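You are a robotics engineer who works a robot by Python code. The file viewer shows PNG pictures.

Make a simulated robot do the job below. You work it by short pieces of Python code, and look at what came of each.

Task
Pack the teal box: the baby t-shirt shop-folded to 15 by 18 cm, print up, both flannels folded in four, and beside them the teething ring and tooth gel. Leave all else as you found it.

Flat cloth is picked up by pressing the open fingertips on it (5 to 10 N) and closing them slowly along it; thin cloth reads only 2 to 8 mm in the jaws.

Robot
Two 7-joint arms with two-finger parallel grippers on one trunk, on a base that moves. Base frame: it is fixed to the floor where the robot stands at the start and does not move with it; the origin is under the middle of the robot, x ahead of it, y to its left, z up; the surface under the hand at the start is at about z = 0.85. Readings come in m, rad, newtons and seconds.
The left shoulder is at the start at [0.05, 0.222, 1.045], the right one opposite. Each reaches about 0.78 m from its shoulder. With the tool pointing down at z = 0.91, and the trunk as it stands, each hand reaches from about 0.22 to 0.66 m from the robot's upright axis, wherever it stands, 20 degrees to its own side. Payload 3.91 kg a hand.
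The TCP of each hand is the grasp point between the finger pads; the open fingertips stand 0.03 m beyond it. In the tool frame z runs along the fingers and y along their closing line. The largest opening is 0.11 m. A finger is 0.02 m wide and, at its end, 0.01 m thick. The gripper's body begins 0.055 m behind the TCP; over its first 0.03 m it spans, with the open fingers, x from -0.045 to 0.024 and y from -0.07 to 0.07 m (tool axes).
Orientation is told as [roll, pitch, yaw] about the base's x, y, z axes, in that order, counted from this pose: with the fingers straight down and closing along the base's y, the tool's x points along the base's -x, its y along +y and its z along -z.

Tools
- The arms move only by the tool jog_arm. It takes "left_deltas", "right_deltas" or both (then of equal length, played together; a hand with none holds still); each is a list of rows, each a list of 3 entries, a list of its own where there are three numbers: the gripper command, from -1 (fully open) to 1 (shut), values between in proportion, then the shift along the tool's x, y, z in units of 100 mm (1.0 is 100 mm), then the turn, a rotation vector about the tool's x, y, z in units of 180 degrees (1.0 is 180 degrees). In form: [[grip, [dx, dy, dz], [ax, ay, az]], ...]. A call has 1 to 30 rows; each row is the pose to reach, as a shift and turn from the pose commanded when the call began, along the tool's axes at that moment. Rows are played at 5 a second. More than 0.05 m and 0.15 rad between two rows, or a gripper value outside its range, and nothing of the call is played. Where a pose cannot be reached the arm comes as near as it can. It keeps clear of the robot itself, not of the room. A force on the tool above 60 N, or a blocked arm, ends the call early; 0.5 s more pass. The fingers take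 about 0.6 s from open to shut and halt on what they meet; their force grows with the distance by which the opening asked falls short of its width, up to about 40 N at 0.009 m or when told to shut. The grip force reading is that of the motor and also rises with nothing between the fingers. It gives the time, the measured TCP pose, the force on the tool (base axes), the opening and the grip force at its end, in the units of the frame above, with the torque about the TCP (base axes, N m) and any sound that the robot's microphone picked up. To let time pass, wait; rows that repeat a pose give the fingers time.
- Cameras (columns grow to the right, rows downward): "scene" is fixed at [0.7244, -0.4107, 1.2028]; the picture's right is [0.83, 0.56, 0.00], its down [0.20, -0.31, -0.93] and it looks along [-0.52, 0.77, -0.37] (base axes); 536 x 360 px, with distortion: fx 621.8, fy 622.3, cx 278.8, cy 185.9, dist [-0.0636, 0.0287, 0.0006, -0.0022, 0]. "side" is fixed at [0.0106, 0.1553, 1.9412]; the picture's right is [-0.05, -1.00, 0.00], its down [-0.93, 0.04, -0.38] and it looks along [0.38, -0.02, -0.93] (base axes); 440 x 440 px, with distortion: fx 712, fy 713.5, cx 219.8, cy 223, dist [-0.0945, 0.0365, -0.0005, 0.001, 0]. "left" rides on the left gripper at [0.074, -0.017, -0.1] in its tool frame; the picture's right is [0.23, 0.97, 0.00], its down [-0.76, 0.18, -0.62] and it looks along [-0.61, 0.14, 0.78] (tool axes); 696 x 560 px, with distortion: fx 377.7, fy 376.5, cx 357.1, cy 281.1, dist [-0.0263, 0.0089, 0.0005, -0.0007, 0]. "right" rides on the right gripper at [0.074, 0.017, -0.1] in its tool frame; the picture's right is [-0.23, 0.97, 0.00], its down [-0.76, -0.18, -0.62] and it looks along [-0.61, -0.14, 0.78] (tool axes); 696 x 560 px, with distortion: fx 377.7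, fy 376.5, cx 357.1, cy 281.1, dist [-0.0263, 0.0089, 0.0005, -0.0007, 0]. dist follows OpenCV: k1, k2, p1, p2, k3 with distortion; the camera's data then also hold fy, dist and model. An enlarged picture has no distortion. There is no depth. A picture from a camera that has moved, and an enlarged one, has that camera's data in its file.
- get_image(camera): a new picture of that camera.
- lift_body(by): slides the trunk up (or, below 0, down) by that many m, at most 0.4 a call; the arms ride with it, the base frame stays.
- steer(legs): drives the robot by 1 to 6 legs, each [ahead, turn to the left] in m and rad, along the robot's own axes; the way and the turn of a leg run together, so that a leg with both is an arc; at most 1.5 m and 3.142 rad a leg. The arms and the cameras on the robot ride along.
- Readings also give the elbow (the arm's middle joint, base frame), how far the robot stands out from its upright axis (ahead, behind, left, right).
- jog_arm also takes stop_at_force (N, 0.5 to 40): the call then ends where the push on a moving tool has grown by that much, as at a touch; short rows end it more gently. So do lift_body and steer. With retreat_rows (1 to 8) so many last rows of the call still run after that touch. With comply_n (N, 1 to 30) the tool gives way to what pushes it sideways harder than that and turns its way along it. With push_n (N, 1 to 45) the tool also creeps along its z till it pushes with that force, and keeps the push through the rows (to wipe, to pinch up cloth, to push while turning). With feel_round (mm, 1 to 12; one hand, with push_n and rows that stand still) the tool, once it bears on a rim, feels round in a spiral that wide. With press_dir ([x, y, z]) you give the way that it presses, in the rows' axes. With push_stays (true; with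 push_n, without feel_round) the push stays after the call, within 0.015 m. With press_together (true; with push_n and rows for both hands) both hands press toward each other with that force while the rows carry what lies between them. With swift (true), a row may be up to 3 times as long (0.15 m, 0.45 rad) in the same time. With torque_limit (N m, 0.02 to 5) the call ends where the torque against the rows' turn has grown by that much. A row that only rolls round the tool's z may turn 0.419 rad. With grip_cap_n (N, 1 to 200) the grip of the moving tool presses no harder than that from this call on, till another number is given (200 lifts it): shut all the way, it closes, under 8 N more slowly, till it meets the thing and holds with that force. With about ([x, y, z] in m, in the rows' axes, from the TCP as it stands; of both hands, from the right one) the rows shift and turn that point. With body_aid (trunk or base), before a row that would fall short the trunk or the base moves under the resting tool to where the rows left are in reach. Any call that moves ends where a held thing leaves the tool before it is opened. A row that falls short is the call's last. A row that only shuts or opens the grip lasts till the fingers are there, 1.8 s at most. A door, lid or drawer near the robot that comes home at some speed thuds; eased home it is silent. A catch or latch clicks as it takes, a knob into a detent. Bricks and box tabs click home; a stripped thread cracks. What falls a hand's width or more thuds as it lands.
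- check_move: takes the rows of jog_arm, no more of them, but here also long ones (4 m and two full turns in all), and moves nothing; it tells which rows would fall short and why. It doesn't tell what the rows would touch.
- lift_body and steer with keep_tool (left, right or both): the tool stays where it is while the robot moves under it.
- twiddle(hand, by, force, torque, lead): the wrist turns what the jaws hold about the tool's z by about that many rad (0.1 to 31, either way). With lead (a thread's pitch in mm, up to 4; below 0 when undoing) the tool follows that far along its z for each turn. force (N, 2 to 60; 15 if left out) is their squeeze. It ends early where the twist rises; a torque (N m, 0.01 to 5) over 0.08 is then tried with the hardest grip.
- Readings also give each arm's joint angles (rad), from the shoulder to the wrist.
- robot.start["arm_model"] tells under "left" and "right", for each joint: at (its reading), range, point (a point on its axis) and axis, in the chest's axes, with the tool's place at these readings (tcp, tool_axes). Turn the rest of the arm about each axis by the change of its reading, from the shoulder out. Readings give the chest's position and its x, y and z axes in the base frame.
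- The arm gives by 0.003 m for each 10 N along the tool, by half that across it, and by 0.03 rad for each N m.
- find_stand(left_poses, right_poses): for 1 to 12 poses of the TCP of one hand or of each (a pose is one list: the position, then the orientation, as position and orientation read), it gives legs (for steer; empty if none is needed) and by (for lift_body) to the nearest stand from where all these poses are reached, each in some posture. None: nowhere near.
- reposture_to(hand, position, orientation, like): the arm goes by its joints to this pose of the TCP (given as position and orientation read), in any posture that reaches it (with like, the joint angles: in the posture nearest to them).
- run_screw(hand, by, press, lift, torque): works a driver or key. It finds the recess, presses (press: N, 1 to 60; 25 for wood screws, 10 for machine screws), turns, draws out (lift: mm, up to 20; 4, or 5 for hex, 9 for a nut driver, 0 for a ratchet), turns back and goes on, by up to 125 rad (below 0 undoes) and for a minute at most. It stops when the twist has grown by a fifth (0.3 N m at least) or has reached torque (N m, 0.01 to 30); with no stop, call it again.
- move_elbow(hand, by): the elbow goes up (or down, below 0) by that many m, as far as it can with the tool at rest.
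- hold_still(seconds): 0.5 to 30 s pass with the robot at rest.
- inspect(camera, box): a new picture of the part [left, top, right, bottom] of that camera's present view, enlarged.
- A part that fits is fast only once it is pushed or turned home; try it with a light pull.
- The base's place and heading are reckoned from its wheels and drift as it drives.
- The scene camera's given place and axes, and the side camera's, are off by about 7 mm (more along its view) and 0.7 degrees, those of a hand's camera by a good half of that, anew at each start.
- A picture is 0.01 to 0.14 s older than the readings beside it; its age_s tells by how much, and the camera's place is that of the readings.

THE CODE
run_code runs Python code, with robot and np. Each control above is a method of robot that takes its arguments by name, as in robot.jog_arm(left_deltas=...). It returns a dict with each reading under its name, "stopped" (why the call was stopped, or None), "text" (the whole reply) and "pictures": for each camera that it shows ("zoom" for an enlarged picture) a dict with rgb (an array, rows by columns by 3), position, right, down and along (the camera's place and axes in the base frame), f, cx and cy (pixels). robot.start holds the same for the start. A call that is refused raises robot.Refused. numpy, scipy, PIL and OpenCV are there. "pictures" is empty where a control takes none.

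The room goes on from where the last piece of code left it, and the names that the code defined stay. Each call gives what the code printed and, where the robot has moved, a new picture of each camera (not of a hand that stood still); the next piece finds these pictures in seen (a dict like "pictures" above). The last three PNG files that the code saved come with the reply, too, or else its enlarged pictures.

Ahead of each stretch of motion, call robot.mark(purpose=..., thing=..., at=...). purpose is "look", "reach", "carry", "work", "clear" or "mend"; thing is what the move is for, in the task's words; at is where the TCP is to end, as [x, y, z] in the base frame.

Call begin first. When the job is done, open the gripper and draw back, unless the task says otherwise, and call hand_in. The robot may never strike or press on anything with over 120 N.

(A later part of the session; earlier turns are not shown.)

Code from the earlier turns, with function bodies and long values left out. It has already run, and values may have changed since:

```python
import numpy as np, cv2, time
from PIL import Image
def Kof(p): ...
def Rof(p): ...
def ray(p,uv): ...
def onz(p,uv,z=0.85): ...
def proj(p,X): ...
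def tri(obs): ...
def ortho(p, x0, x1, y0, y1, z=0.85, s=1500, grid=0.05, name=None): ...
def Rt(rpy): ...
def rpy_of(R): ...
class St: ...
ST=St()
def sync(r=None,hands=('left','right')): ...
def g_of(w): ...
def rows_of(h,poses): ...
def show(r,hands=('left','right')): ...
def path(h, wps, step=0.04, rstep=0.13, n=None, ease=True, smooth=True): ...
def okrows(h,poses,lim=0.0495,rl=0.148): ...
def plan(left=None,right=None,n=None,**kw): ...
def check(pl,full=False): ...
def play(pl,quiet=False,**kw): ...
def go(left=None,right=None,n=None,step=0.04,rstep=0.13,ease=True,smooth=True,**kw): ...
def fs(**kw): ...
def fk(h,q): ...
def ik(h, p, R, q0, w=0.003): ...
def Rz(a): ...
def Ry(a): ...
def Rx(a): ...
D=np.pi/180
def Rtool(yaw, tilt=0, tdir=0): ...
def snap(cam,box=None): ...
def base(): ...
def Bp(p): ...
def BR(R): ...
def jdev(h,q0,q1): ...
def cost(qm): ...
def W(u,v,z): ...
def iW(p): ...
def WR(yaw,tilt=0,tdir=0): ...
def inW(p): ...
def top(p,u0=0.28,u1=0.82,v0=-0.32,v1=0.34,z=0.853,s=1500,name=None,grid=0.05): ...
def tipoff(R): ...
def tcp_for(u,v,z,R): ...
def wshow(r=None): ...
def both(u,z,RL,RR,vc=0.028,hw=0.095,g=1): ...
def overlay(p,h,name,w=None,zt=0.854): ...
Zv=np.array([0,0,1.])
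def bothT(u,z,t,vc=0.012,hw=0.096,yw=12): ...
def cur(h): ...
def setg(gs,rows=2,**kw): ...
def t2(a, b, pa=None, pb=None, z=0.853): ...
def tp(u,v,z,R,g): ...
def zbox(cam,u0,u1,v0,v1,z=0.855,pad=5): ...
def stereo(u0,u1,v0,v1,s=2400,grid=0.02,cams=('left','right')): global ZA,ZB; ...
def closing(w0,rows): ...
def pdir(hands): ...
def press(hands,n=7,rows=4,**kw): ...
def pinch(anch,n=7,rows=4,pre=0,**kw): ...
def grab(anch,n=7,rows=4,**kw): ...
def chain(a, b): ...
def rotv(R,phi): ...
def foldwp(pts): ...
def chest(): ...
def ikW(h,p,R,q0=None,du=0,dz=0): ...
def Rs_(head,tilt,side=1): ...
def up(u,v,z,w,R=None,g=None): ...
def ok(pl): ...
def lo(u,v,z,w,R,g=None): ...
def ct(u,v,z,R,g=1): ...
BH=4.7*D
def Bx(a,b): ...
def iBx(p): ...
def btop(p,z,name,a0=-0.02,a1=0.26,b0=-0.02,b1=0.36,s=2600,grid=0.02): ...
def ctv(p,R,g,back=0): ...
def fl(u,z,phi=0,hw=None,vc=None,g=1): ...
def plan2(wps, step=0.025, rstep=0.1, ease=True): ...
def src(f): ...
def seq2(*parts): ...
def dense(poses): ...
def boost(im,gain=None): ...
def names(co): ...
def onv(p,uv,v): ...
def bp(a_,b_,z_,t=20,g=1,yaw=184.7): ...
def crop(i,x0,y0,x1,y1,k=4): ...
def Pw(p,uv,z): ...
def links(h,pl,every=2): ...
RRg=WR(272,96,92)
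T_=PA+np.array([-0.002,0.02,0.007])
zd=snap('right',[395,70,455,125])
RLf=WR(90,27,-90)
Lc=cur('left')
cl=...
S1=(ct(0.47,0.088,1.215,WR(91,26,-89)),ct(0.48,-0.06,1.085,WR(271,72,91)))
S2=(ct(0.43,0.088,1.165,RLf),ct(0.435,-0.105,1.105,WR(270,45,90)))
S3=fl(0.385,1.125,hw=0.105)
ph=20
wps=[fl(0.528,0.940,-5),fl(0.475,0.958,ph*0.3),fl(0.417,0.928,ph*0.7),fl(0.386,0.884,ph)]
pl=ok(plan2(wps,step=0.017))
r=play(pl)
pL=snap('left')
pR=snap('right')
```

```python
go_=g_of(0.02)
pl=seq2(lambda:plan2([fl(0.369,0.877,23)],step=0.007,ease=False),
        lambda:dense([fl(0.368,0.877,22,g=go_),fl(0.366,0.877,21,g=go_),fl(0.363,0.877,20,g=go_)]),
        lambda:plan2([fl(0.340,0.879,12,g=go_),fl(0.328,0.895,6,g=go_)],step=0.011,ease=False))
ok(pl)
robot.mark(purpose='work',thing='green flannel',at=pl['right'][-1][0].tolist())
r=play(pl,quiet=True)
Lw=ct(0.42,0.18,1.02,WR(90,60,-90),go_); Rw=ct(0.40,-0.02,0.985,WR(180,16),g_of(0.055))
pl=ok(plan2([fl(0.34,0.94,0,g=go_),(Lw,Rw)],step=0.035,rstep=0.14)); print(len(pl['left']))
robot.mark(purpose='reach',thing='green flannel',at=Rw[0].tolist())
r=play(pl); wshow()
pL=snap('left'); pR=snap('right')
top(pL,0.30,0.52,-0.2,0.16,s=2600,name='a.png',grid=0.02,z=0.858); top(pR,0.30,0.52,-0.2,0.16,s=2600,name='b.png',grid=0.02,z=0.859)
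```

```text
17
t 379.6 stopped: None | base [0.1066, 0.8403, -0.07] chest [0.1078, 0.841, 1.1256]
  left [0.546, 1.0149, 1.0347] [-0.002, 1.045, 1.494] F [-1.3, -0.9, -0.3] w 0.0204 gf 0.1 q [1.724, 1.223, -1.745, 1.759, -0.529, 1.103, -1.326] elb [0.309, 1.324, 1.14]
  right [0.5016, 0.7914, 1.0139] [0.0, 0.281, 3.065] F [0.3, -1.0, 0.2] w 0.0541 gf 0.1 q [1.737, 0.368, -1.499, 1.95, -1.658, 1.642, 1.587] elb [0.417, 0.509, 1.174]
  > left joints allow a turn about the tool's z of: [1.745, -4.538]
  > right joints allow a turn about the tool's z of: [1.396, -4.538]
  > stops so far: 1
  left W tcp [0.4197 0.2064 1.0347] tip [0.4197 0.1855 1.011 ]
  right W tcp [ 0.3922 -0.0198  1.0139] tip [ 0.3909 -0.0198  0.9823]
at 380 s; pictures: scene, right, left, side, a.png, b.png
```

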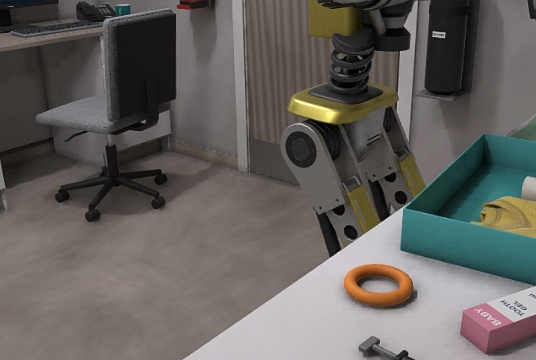

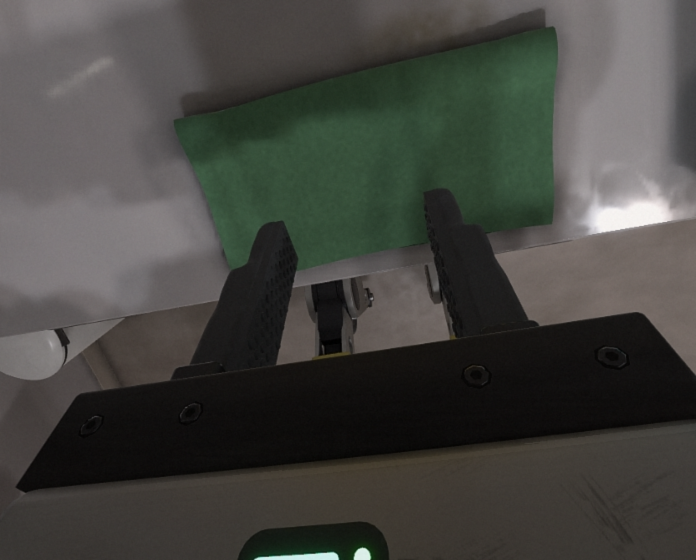

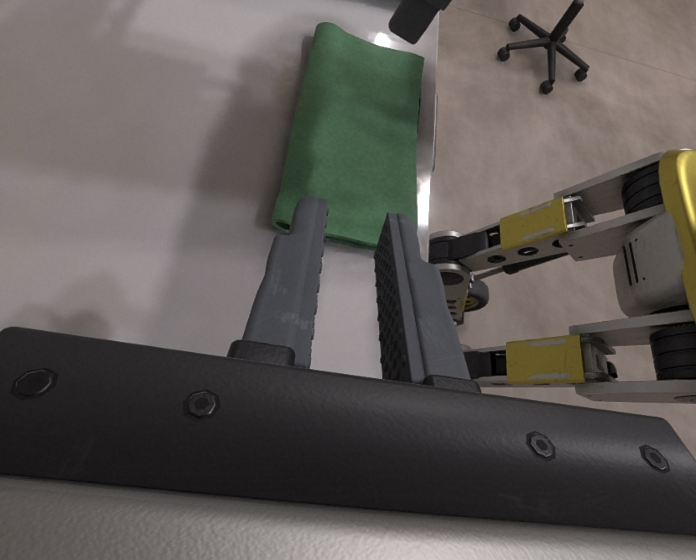

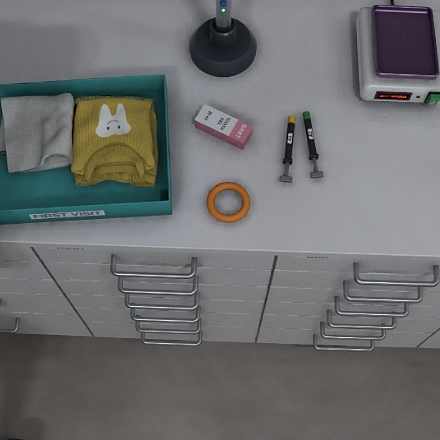

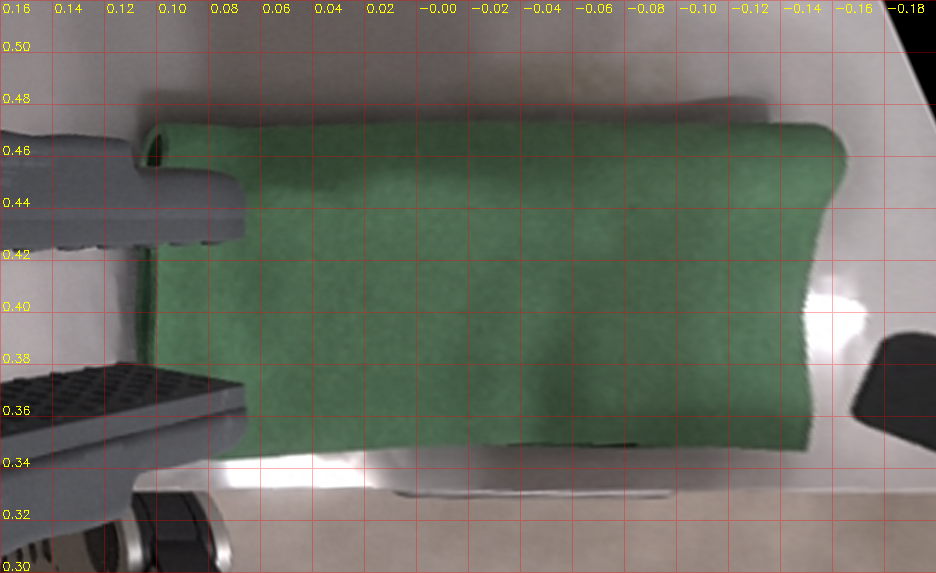

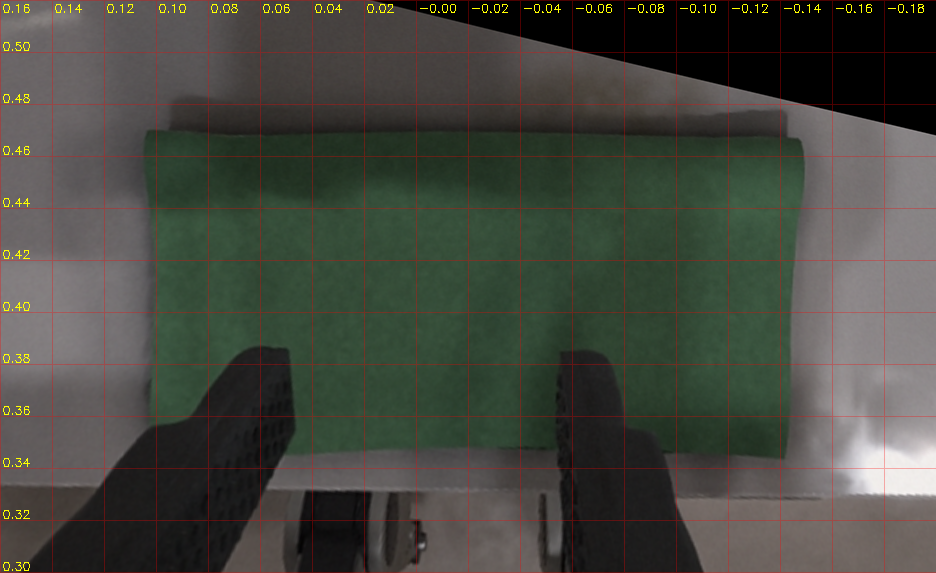

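```python
Rq=WR(179.5); g5=g_of(0.055)
w_=[ct(0.407,-0.020,0.90,Rq,g5),ct(0.408,-0.020,0.863,Rq,g5)]
pl=ok(plan(right=w_,step=0.022,rstep=0.08)); print(len(pl['right']))
robot.mark(purpose='reach',thing='green flannel',at=w_[-1][0].tolist())
r=play(pl,quiet=True)
r=grab({'right':None},n=7,rows=6)
pL=snap('left'); pR=snap('right')
top(pL,0.30,0.52,-0.2,0.16,s=2600,name='a.png',grid=0.02,z=0.858)
```

```text
7
pressed [('right', 6.5, 0.8875)]
  sync right err 0.0013
t 385.9 stopped: None | base [0.1066, 0.8403, -0.07] chest [0.1074, 0.8411, 1.1252]
  right [0.5182, 0.7915, 0.8886] [-0.002, 0.0, 3.058] F [-1.2, -0.5, 6.9] w 0.009 gf 39.4 q [1.494, 0.332, -1.632, 1.698, -1.653, 1.492, 1.389] elb [0.424, 0.519, 1.102]
  > right joints allow a turn about the tool's z of: [1.571, -4.363]
  > stops so far: 1
  left W tcp [0.4194 0.2064 1.0349] tip [0.4194 0.1855 1.0112]
  right W tcp [ 0.4087 -0.0184  0.8886] tip [ 0.4087 -0.0184  0.8586]
at 386 s; pictures: scene, right, side, a.png
```

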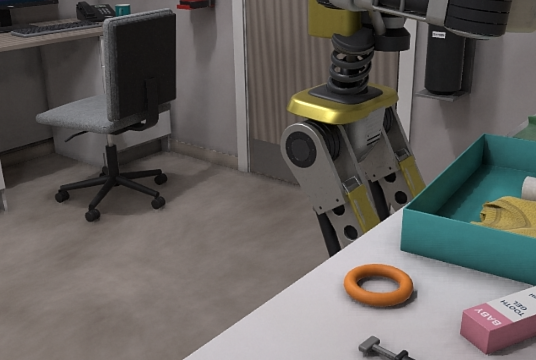

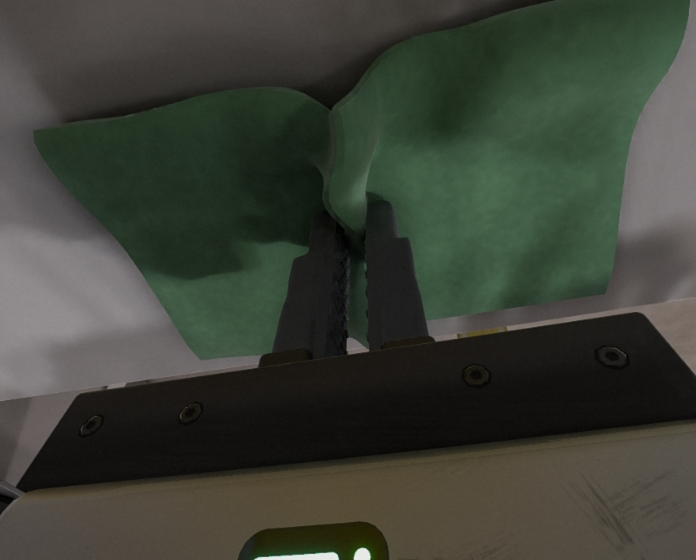

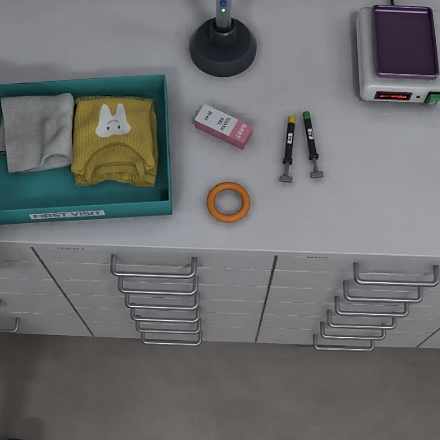

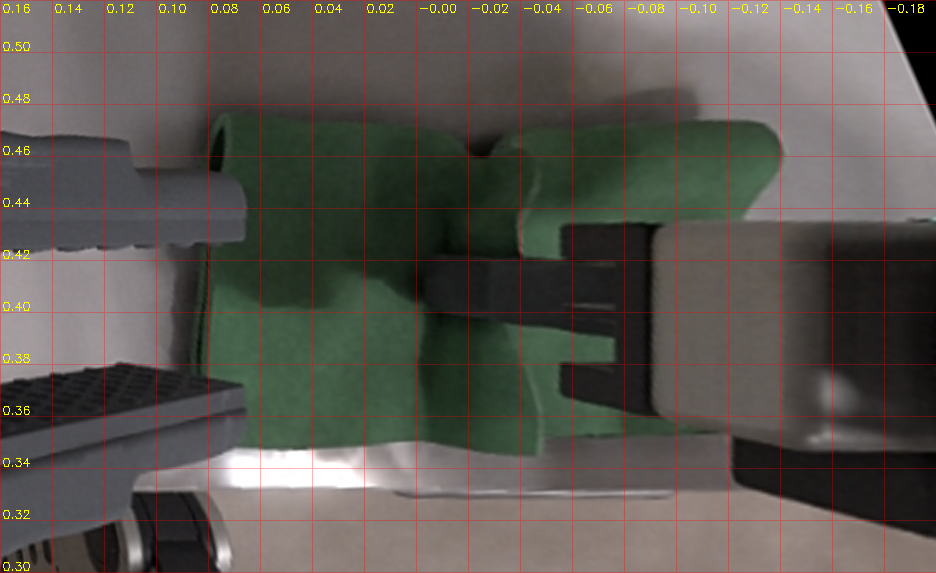

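```python
def bq(a_,b_,z_,t=25,g=1): return ct(*Bx(a_,b_),z_,WR(274.7,t,4.7),g)
bb=0.094
Rw=[ct(0.41,-0.019,0.90,Rq),ct(0.425,-0.025,0.96,WR(183,2,0)),ct(0.48,-0.08,1.02,WR(205,8,5)),ct(0.59,-0.21,1.04,WR(248,16,5)),bq(0.29,bb-0.01,1.01,20),bq(0.292,bb,0.99,21)]
Lw=[ct(0.47,0.02,1.05,WR(90,76,-90),go_)]
Rw2=[bq(0.245,bb,0.982,22),bq(0.19,bb,0.962,24),bq(0.14,bb,0.935,26),bq(0.113,bb,0.914,28)]
check(plan(right=Rw+Rw2,step=0.02))
a_=plan(right=Rw[:3],step=0.018,ease=False)
pl=plan(right=Rw,step=0.022,rstep=0.1); n_=len(pl['right'])
k0=n_//3; pl['left']=[cur('left')]*k0+plan(left=Lw,n=n_-k0)['left']
ok(pl); print(n_); links('left',pl,8)
robot.mark(purpose='carry',thing='green flannel',at=Rw2[-1][0].tolist())
r=play(pl); wshow()
z2=snap('left',[130,0,470,220]); Image.fromarray(boost(z2['rgb'])).save('c.png')
```

```text
check(41 rows): every row is in reach
27
0 elbow [0.161 0.497 1.14 ] wrist [0.42  0.371 1.13 ] 0.0
8 elbow [0.161 0.497 1.14 ] wrist [0.42  0.371 1.13 ] 0.0
16 elbow [0.203 0.475 1.137] wrist [0.442 0.313 1.119] 0.0
24 elbow [0.25  0.438 1.124] wrist [0.465 0.247 1.106] 0.0
26 elbow [0.259 0.43  1.121] wrist [0.47  0.233 1.103] 0.0
t 391.8 stopped: None | base [0.1066, 0.8403, -0.07] chest [0.1078, 0.8412, 1.1224]
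  right [0.7255, 0.4642, 1.0148] [0.372, 0.002, -1.564] F [0.2, -1.0, 0.3] w 0.0077 gf 38.4 q [1.649, 0.681, -1.456, 0.941, -1.686, 1.375, -1.384] elb [0.374, 0.429, 1.144]
  left [0.5851, 0.8546, 1.0566] [-0.002, 1.319, 1.492] F [-1.7, 1.4, -1.5] w 0.0204 gf 0.1 q [1.593, 0.82, -1.663, 1.646, -0.276, 0.766, -1.415] elb [0.403, 1.249, 1.126]
  > left joints allow a turn about the tool's z of: [2.094, -5.061]
  > right joints allow a turn about the tool's z of: [4.363, -1.571]
  > stops so far: 1
  left W tcp [0.4707 0.0495 1.0566] tip [0.4707 0.0229 1.0394]
  right W tcp [ 0.64   -0.3293  1.0148] tip [ 0.6509 -0.3285  0.9869]
at 392 s; pictures: scene, right, left, side, c.png
```

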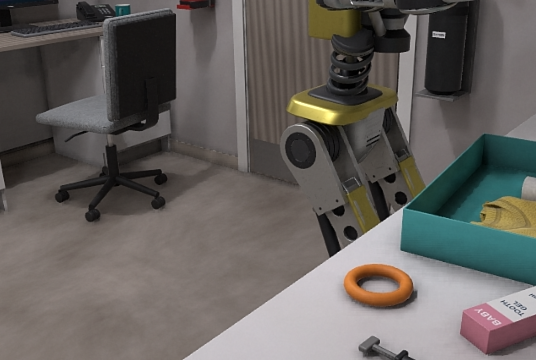

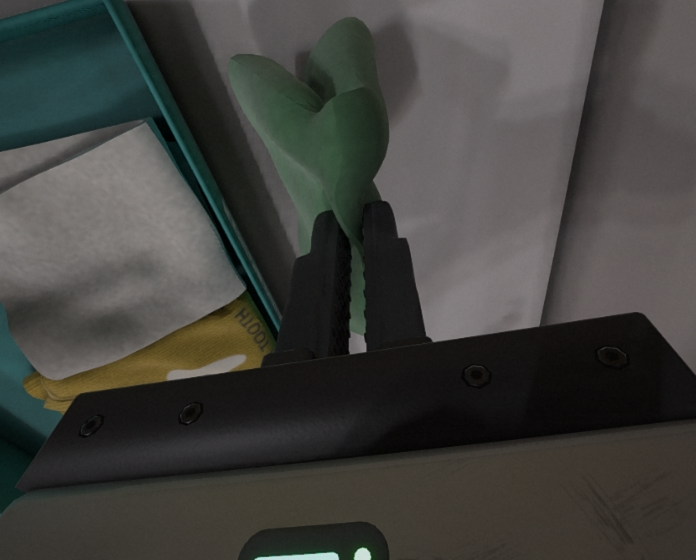

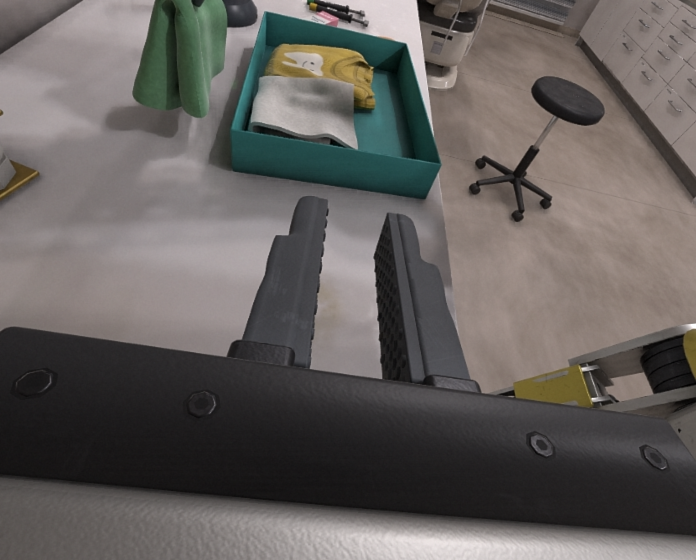

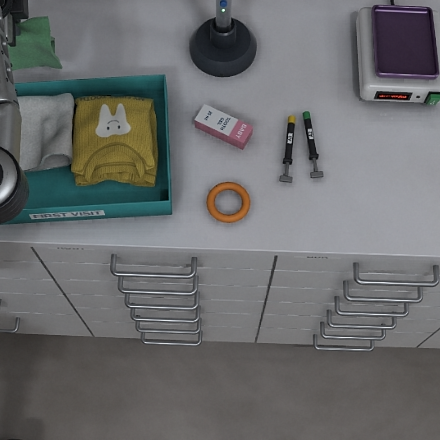

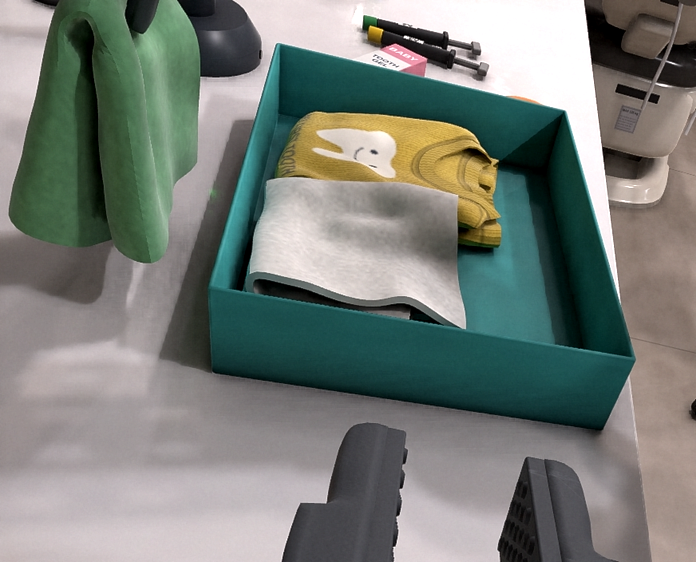

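```python
pR=snap('right'); print([iBx(onz(pR,np.array(uv,float),0.885)).round(3) for uv in ((237,57),(350,20))])
pl=ok(plan(right=Rw2,step=0.016)); print(len(pl['right']))
r=play(pl); wshow()
z2=snap('left',[220,20,420,180]); Image.fromarray(boost(z2['rgb'])).save('c.png')
pR=snap('right'); btop(pR,0.885,'a.png',b1=0.22)
```

```text
[array([0.278, 0.036, 0.885]), array([0.342, 0.035, 0.885])]
15
t 395.6 stopped: None | base [0.1066, 0.8403, -0.07] chest [0.1079, 0.8411, 1.1235]
  right [0.5426, 0.4638, 0.9372] [0.487, 0.0, -1.564] F [0.3, -0.7, 1.5] w 0.0077 gf 38.2 q [1.466, 1.374, -1.518, 2.014, -1.892, 1.131, -0.935] elb [0.201, 0.324, 1.116]
  > right joints allow a turn about the tool's z of: [3.84, -2.094]
  > stops so far: 1
  left W tcp [0.4705 0.0495 1.0566] tip [0.4705 0.0229 1.0394]
  right W tcp [ 0.4576 -0.3434  0.9372] tip [ 0.4716 -0.3422  0.9107]
at 396 s; pictures: scene, right, side, c.png, a.png
```

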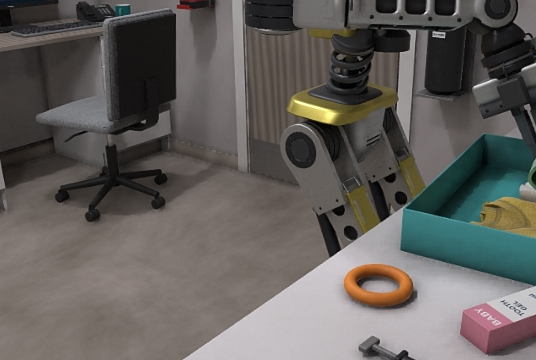

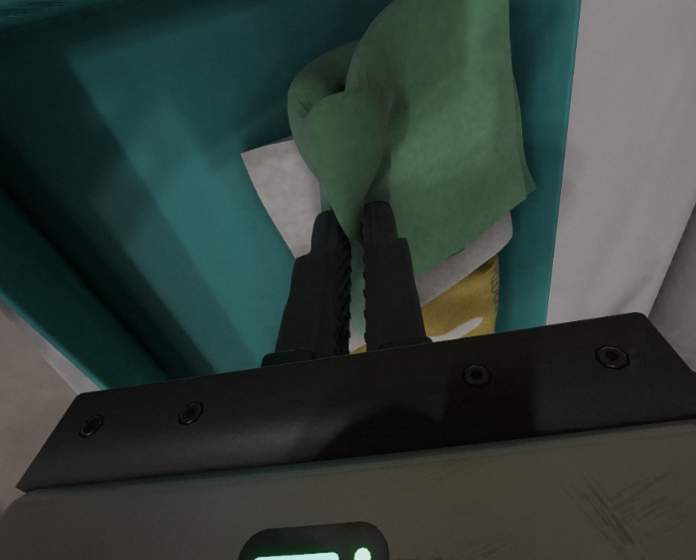

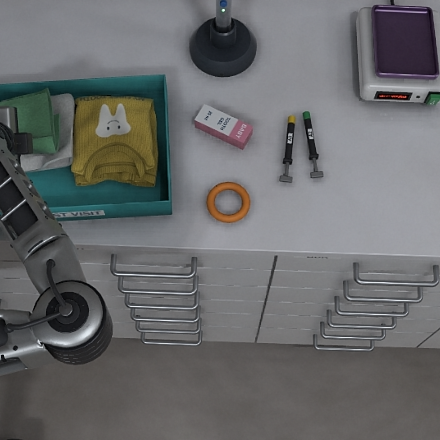

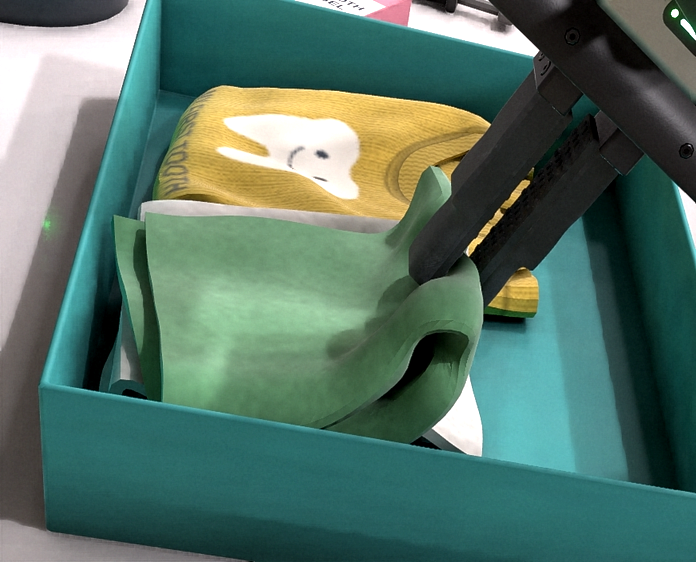

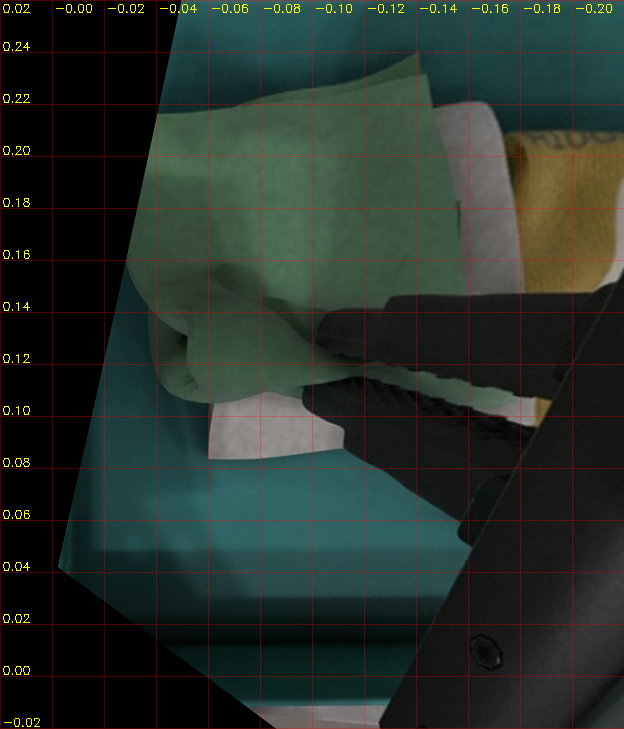

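```python
g2=g_of(0.022)
w_=[bq(0.110,bb,0.908,29),bq(0.108,bb,0.902,30),bq(0.108,bb,0.901,30,g_of(0.014)),bq(0.107,bb,0.901,30,g2),bq(0.105,bb,0.902,30,g2),bq(0.098,bb,0.909,30,g2),bq(0.088,bb,0.919,29,g2),bq(0.077,bb,0.934,27,g2),bq(0.068,bb,0.955,25,g2)]
robot.mark(purpose='clear',thing='green flannel',at=w_[-1][0].tolist())
pl=ok({'right':w_}); r=play(pl,quiet=True)
off=-0.024*np.array([np.cos(BH),np.sin(BH),0])
ring0=iW([0.487,0.122,0.86])+off; gel0=iW([0.625,0.125,0.865])+off; print(ring0,gel0)
Rr=WR(128,17,-52); g6=g_of(0.098)
w_=[ct(0.425,-0.42,1.0,WR(235,20,-5),g_of(0.05)),ct(ring0[0]-0.01,ring0[1]+0.03,0.99,WR(135,26,-45),g6)]
pl=ok(plan(right=w_,step=0.035,rstep=0.14)); print(len(pl['right'])); links('right',pl,5)
robot.mark(purpose='reach',thing='teething ring',at=w_[-1][0].tolist())
r=play(pl); wshow()
pR=snap('right'); top(pR,0.33,0.66,-0.86,-0.56,s=2600,name='a.png',grid=0.02,z=0.858)
z2=snap('left',[220,0,450,200]); Image.fromarray(boost(z2['rgb'])).save('c.png')
```

```text
[ 0.4039 -0.6903  0.86  ] [ 0.5413 -0.677   0.865 ]
20
0 elbow [ 0.098 -0.516  1.126] wrist [ 0.338 -0.36   1.164] 0.0
5 elbow [ 0.092 -0.516  1.13 ] wrist [ 0.349 -0.409  1.206] 0.0
10 elbow [ 0.059 -0.52   1.128] wrist [ 0.334 -0.474  1.201] 0.0
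15 elbow [ 0.047 -0.52   1.127] wrist [ 0.327 -0.541  1.194] 0.0
19 elbow [ 0.053 -0.52   1.127] wrist [ 0.326 -0.592  1.188] 0.0
  sync right err 0.0045
t 403.2 stopped: None | base [0.1066, 0.8403, -0.07] chest [0.1079, 0.8412, 1.1235]
  right [0.4445, 0.1622, 1.013] [-0.003, 0.456, 2.279] F [-0.5, -0.7, -0.1] w 0.0982 gf 0.0 q [1.466, 1.644, -1.276, 1.445, -1.838, 1.379, 0.595] elb [0.122, 0.319, 1.13]
  > right joints allow a turn about the tool's z of: [2.269, -3.491]
  > stops so far: 1
  left W tcp [0.4705 0.0496 1.0566] tip [0.4705 0.023  1.0394]
  right W tcp [ 0.3824 -0.6515  1.013 ] tip [ 0.3854 -0.6544  0.9817]
at 403 s; pictures: scene, right, side, a.png, c.png
```

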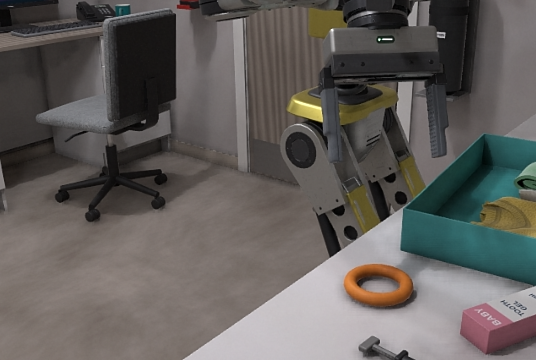

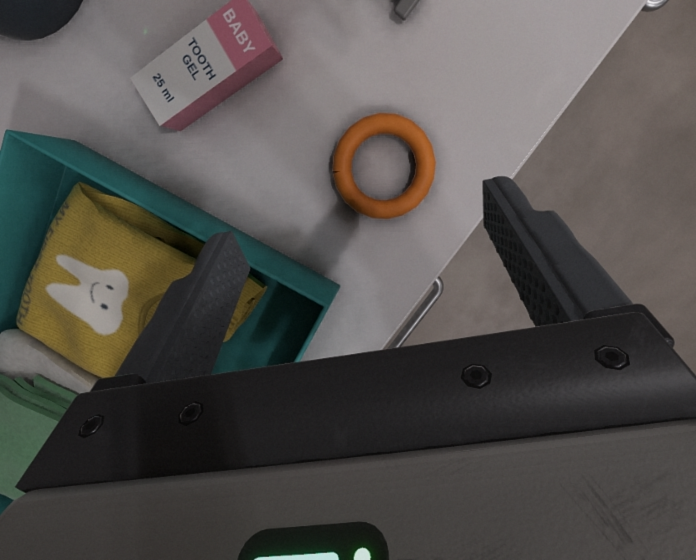

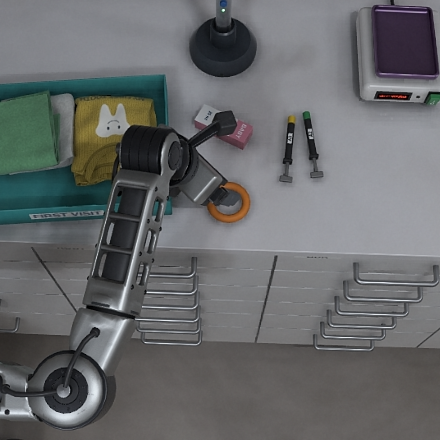

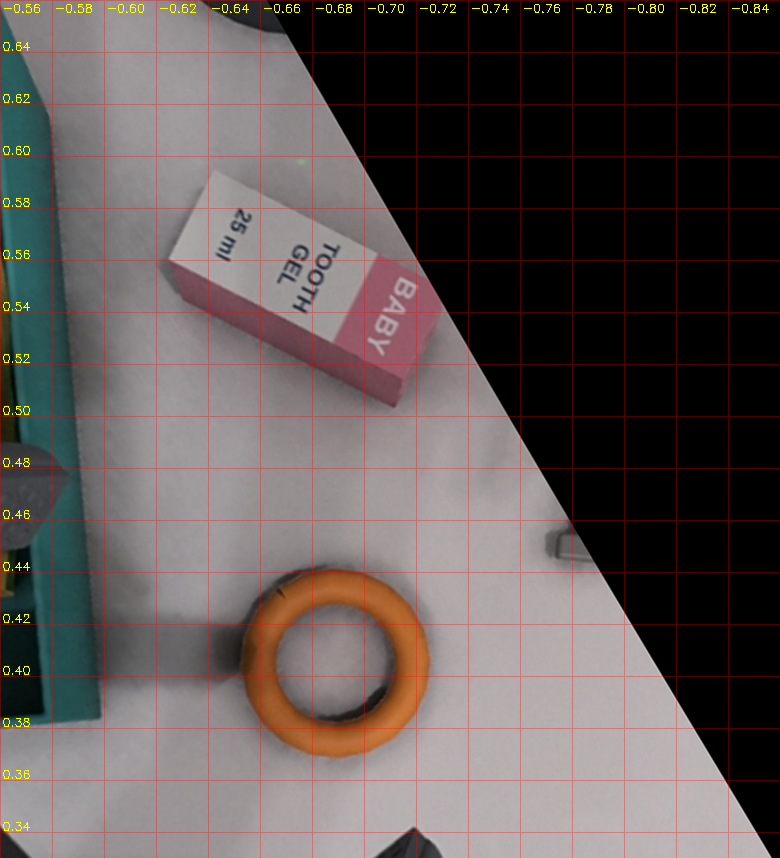

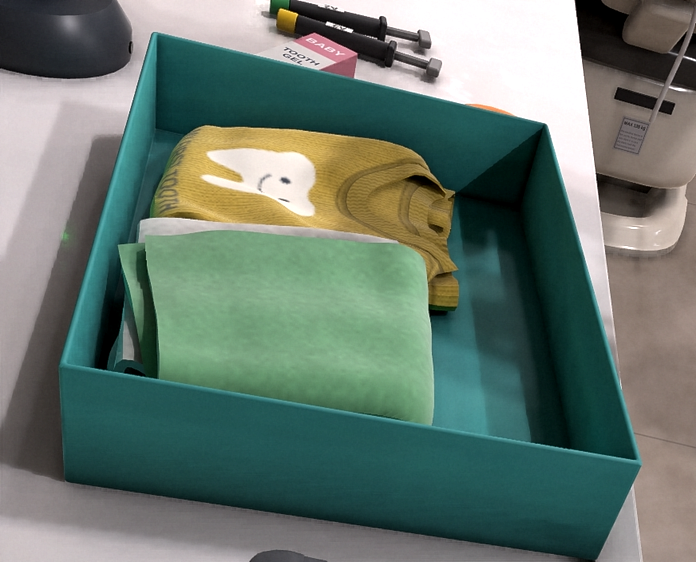

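```python
pG=pR; zg=snap('right',[120,0,300,145]); Image.fromarray(zg['rgb']).save('a.png')
dr=np.array([np.cos(-52*D),np.sin(-52*D)]); rc=np.array([0.405,-0.689])
tpos=rc-0.002*dr   # lowest fingertip edge just behind the ring's diameter
w_=[tp(*(tpos-0.008*dr),0.90,Rr,g6),tp(*tpos,0.8535,Rr,g6)]
pl=ok(plan(right=w_,step=0.022)); links('right',pl,3)
robot.mark(purpose='reach',thing='teething ring',at=w_[-1][0].tolist())
r=play(pl); wshow()
```

```text
0 elbow [ 0.058 -0.52   1.128] wrist [ 0.331 -0.602  1.172] 0.0
3 elbow [ 0.098 -0.515  1.118] wrist [ 0.361 -0.634  1.121] 0.0
6 elbow [ 0.117 -0.511  1.106] wrist [ 0.37  -0.644  1.067] 0.0
  sync right err 0.0082
t 405.0 stopped: None | base [0.1065, 0.8404, -0.07] chest [0.1071, 0.8431, 1.1238]
  right [0.4626, 0.125, 0.8932] [0.018, 0.304, 2.157] F [-3.0, 4.0, 18.7] w 0.098 gf 0.0 q [1.262, 1.405, -1.375, 0.998, -1.724, 1.199, 0.55] elb [0.19, 0.322, 1.107]
  > right joints allow a turn about the tool's z of: [2.443, -3.491]
  > stops so far: 1
  left W tcp [0.4697 0.0514 1.0568] tip [0.4696 0.0248 1.0397]
  right W tcp [ 0.4032 -0.6872  0.8932] tip [ 0.4025 -0.6871  0.8616]
at 405 s; pictures: scene, right, side, a.png
```

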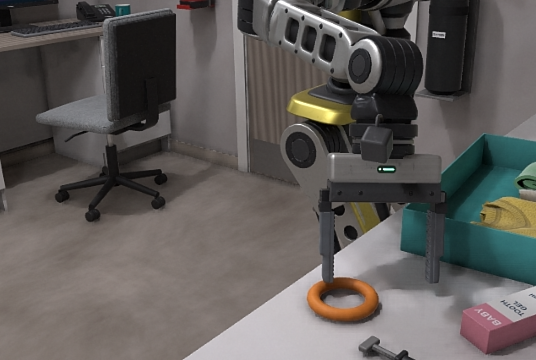

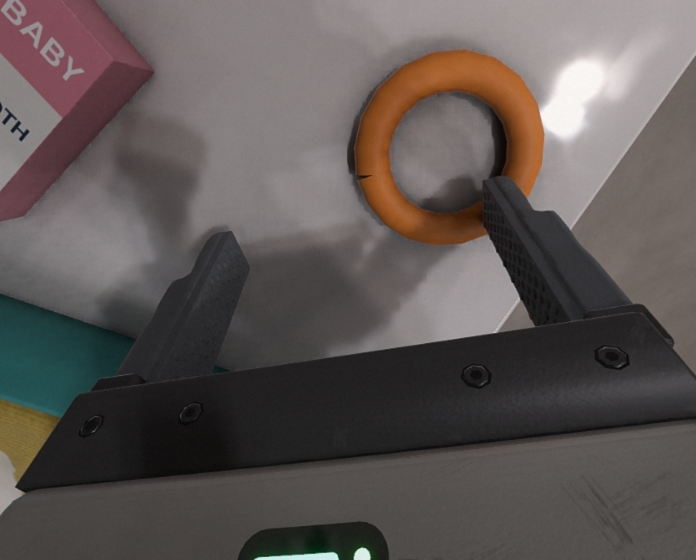

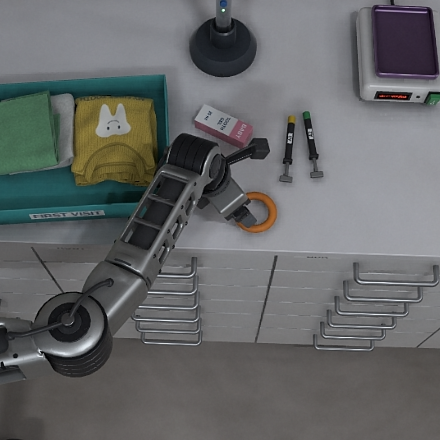

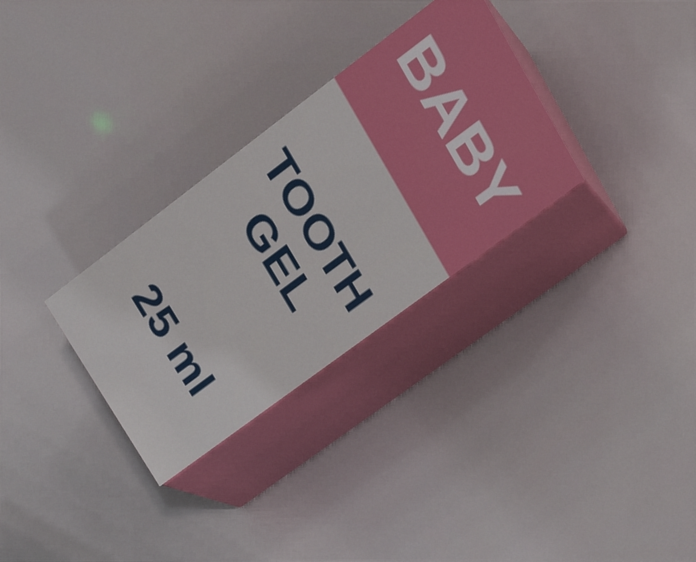

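```python
pR=snap('right'); print('ring now',Pw(pR,(450,148),0.858),'gel corner',Pw(pR,(153,72),0.851),'before',Pw(pG,(283,60),0.851))
P_=np.array(ST.last['right_position']); R_=Rt(ST.last['right_orientation'])
print('fingertips',[iW(P_+R_@np.array([0,s_*0.049,0.03])).round(3) for s_ in(-1,1)])
print('rows',[ (iW(p_+0.03*R[:,2]).round(3).tolist()) for p_,R,g in pl['right']])
sync()
p_,R_,g_=cur('right')
robot.mark(purpose='mend',thing='teething ring',at=(p_+0.03*Zv).tolist())
r=play({'right':[(p_+dz*Zv,R_,g6) for dz in (0.005,0.012,0.022,0.032,0.038)]}); wshow()
pR=snap('right'); top(pR,0.31,0.56,-0.84,-0.60,s=3200,name='a.png',grid=0.02,z=0.858)
```

```text
ring now [ 0.389 -0.735  0.858] gel corner [ 0.506 -0.712  0.851] before [ 0.505 -0.712  0.851]
fingertips [array([ 0.447, -0.665,  0.864]), array([ 0.369, -0.725,  0.865])]
rows [[0.395, -0.668, 0.971], [0.398, -0.675, 0.954], [0.401, -0.682, 0.934], [0.404, -0.687, 0.912], [0.406, -0.691, 0.891], [0.408, -0.693, 0.873], [0.41, -0.695, 0.856]]
  sync right err 0.0073
t 406.5 stopped: None | base [0.1066, 0.8403, -0.07] chest [0.1079, 0.8411, 1.1235]
  right [0.4632, 0.1234, 0.9241] [0.0, 0.3, 2.157] F [-0.5, -0.4, 0.5] w 0.0982 gf 0.2 q [1.323, 1.422, -1.328, 1.012, -1.749, 1.286, 0.527] elb [0.186, 0.321, 1.113]
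  > right joints allow a turn about the tool's z of: [2.443, -3.491]
  > stops so far: 1
  left W tcp [0.4702 0.049  1.0568] tip [0.4701 0.0224 1.0396]
  right W tcp [ 0.4039 -0.6888  0.9241] tip [ 0.4035 -0.6882  0.8925]
at 407 s; pictures: scene, right, side, a.png
```

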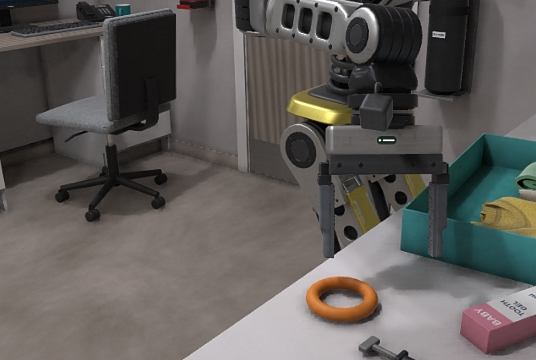

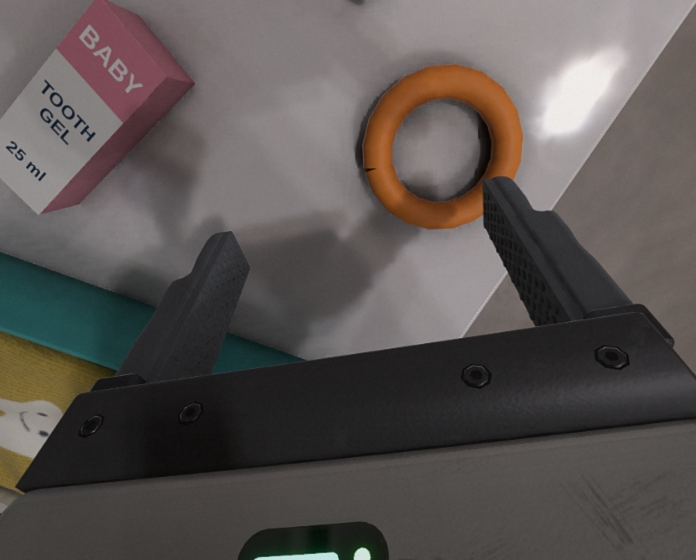

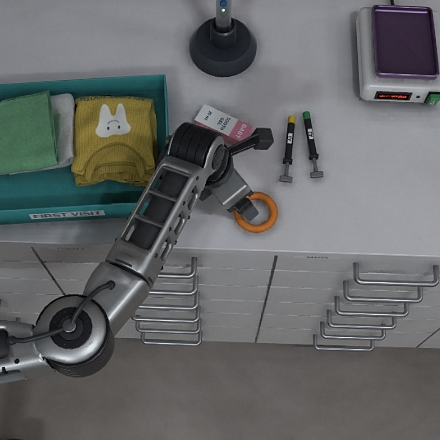

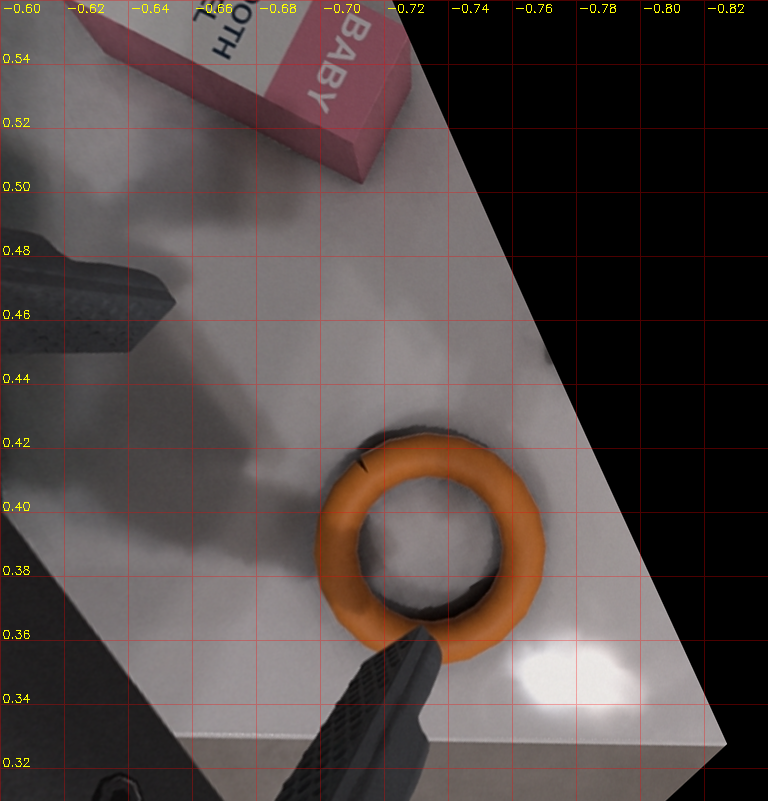

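```python
rc=np.array([0.389,-0.7345]); Rr=WR(124,17,-56); dr=np.array([np.cos(-56*D),np.sin(-56*D)]); g6=g_of(0.104)
tpos=rc-0.005*dr
pl=ok(plan(right=[tp(*(tpos-0.002*dr),0.888,Rr,g6),tp(*tpos,0.877,Rr,g6)],step=0.012)); print(len(pl['right']))
robot.mark(purpose='mend',thing='teething ring',at=tcp_for(*tpos,0.8535,Rr).tolist())
r=play(pl,quiet=True); wshow()
pR=snap('right'); overlay(pR,'right','a.png',zt=0.858)
def ringpos(p):
    im=p['rgb'].astype(int); m=((im[...,0]>im[...,1]*1.45)&(im[...,1]>im[...,2]*1.5)&(im[...,0]>60)).astype(np.uint8)
    n,lab,st,_=cv2.connectedComponentsWithStats(m); k=1+np.argmax(st[1:,4]); ys,xs=np.nonzero(lab==k)
    q=iW(onz(p,np.c_[xs,ys].astype(float),0.858))[:,:2].astype(np.float32); (cx,cy),rad=cv2.minEnclosingCircle(q); return np.array([cx,cy]),rad
rc2,rad=ringpos(pR); print(rc2,rad)
if np.linalg.norm(rc2-rc)<0.005:
    pl=ok(plan(right=[tp(*tpos,0.8535,Rr,g6)],step=0.006)); r=play(pl,stop_at_force=6); wshow()
```

```text
6
  left W tcp [0.4701 0.0491 1.0567] tip [0.4702 0.0225 1.0395]
  right W tcp [ 0.3866 -0.7312  0.9076] tip [ 0.386  -0.7304  0.876 ]
[ 0.3886 -0.7346] 0.03622986748814583
t 409.5 stopped: None | base [0.1066, 0.8403, -0.07] chest [0.1079, 0.8411, 1.1235]
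  right [0.4425, 0.0821, 0.8844] [0.0, 0.291, 2.094] F [-0.4, -0.1, 1.1] w 0.1042 gf 0.1 q [1.229, 1.347, -1.328, 0.742, -1.665, 1.182, 0.393] elb [0.206, 0.325, 1.1]
  > right joints allow a turn about the tool's z of: [2.618, -3.316]
  > stops so far: 1
  left W tcp [0.4702 0.049  1.0567] tip [0.4701 0.0224 1.0395]
  right W tcp [ 0.3864 -0.7315  0.8844] tip [ 0.3859 -0.7307  0.8528]
at 410 s; pictures: scene, right, side, a.png
```

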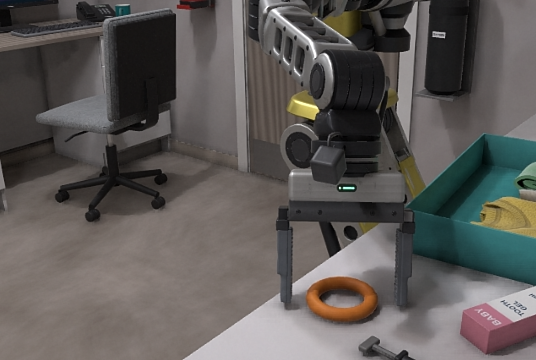

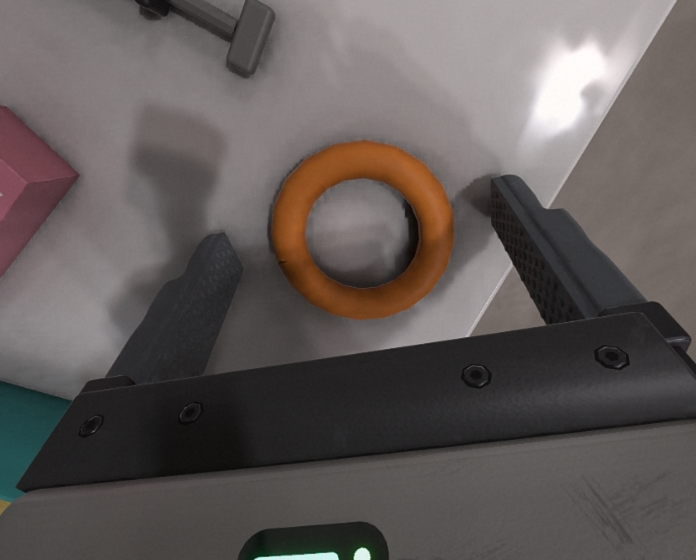

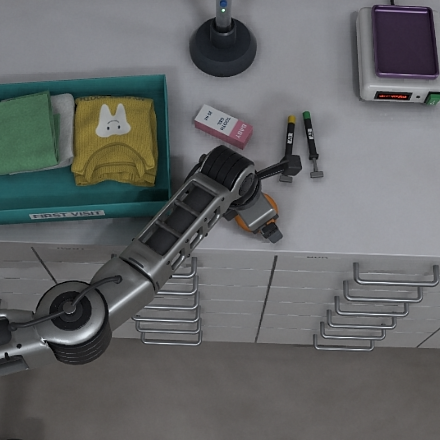

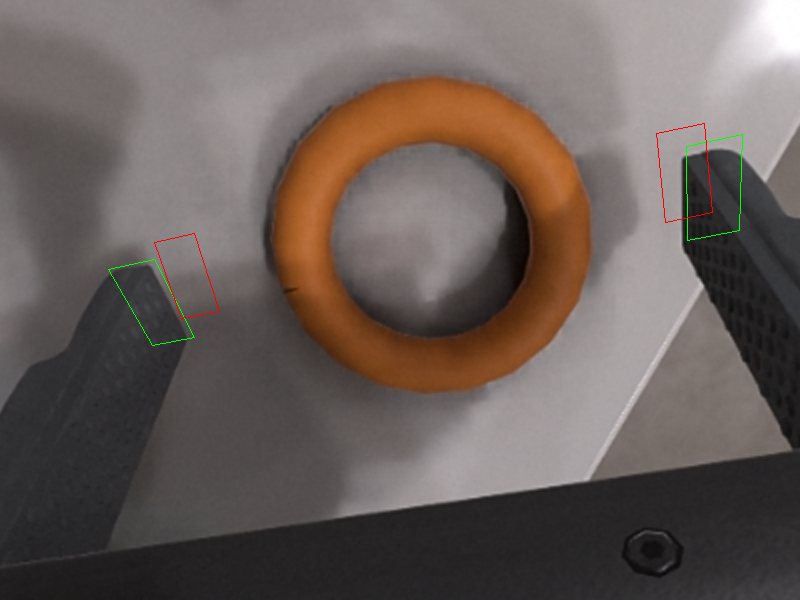

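```python
p_,R_,g_=cur('right')
robot.mark(purpose='reach',thing='teething ring',at=p_.tolist())
r=play({'right':[(p_,R_,1)]},grip_cap_n=12,quiet=True); print(r['right_grip_width'],r['right_gripper_force'])
assert 0.064<r['right_grip_width']<0.075
Rb=WR(184.7,17,4.7)
def bpt(a_,b_,z_,R,g): return tp(*Bx(a_,b_),z_,R,g)
w_=[tp(*tpos,0.885,Rr,1),tp(0.392,-0.69,0.955,WR(131,17,-49),1),tp(0.398,-0.50,0.985,WR(160,17,-20),1),bpt(0.040,0.075,0.965,WR(183,17,3),1),bpt(0.040,0.060,0.925,Rb,1)]
pl=ok(plan(right=w_,step=0.028)); print(len(pl['right']))
robot.mark(purpose='carry',thing='teething ring',at=bpt(0.040,0.060,0.8565,Rb,1)[0].tolist())
r=play(pl); wshow()
pR=snap('right'); btop(pR,0.855,'a.png',a0=-0.03,a1=0.14,b0=-0.03,b1=0.24,s=3400,grid=0.01); btop(pR,0.906,'b.png',a0=-0.03,a1=0.14,b0=-0.03,b1=0.24,s=3400,grid=0.01)
z2=snap('left',[220,0,470,210]); Image.fromarray(boost(z2['rgb'])).save('c.png')
```

```text
0.0707 7.5
21
t 416.9 stopped: None | base [0.1066, 0.8403, -0.07] chest [0.108, 0.8411, 1.1263]
  right [0.4854, 0.4985, 0.9565] [-0.004, 0.293, -3.138] F [-0.2, -1.1, 0.1] w 0.0695 gf 8.2 q [1.377, 1.372, -1.314, 2.162, -1.756, 1.424, 0.721] elb [0.201, 0.324, 1.116]
  > right joints allow a turn about the tool's z of: [2.269, -3.665]
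  > stops so far: 1
  left W tcp [0.4703 0.0491 1.0565] tip [0.4703 0.0225 1.0393]
  right W tcp [ 0.398  -0.3131  0.9565] tip [ 0.3971 -0.313   0.9249]
at 417 s; pictures: scene, right, side, a.png, b.png, c.png
```

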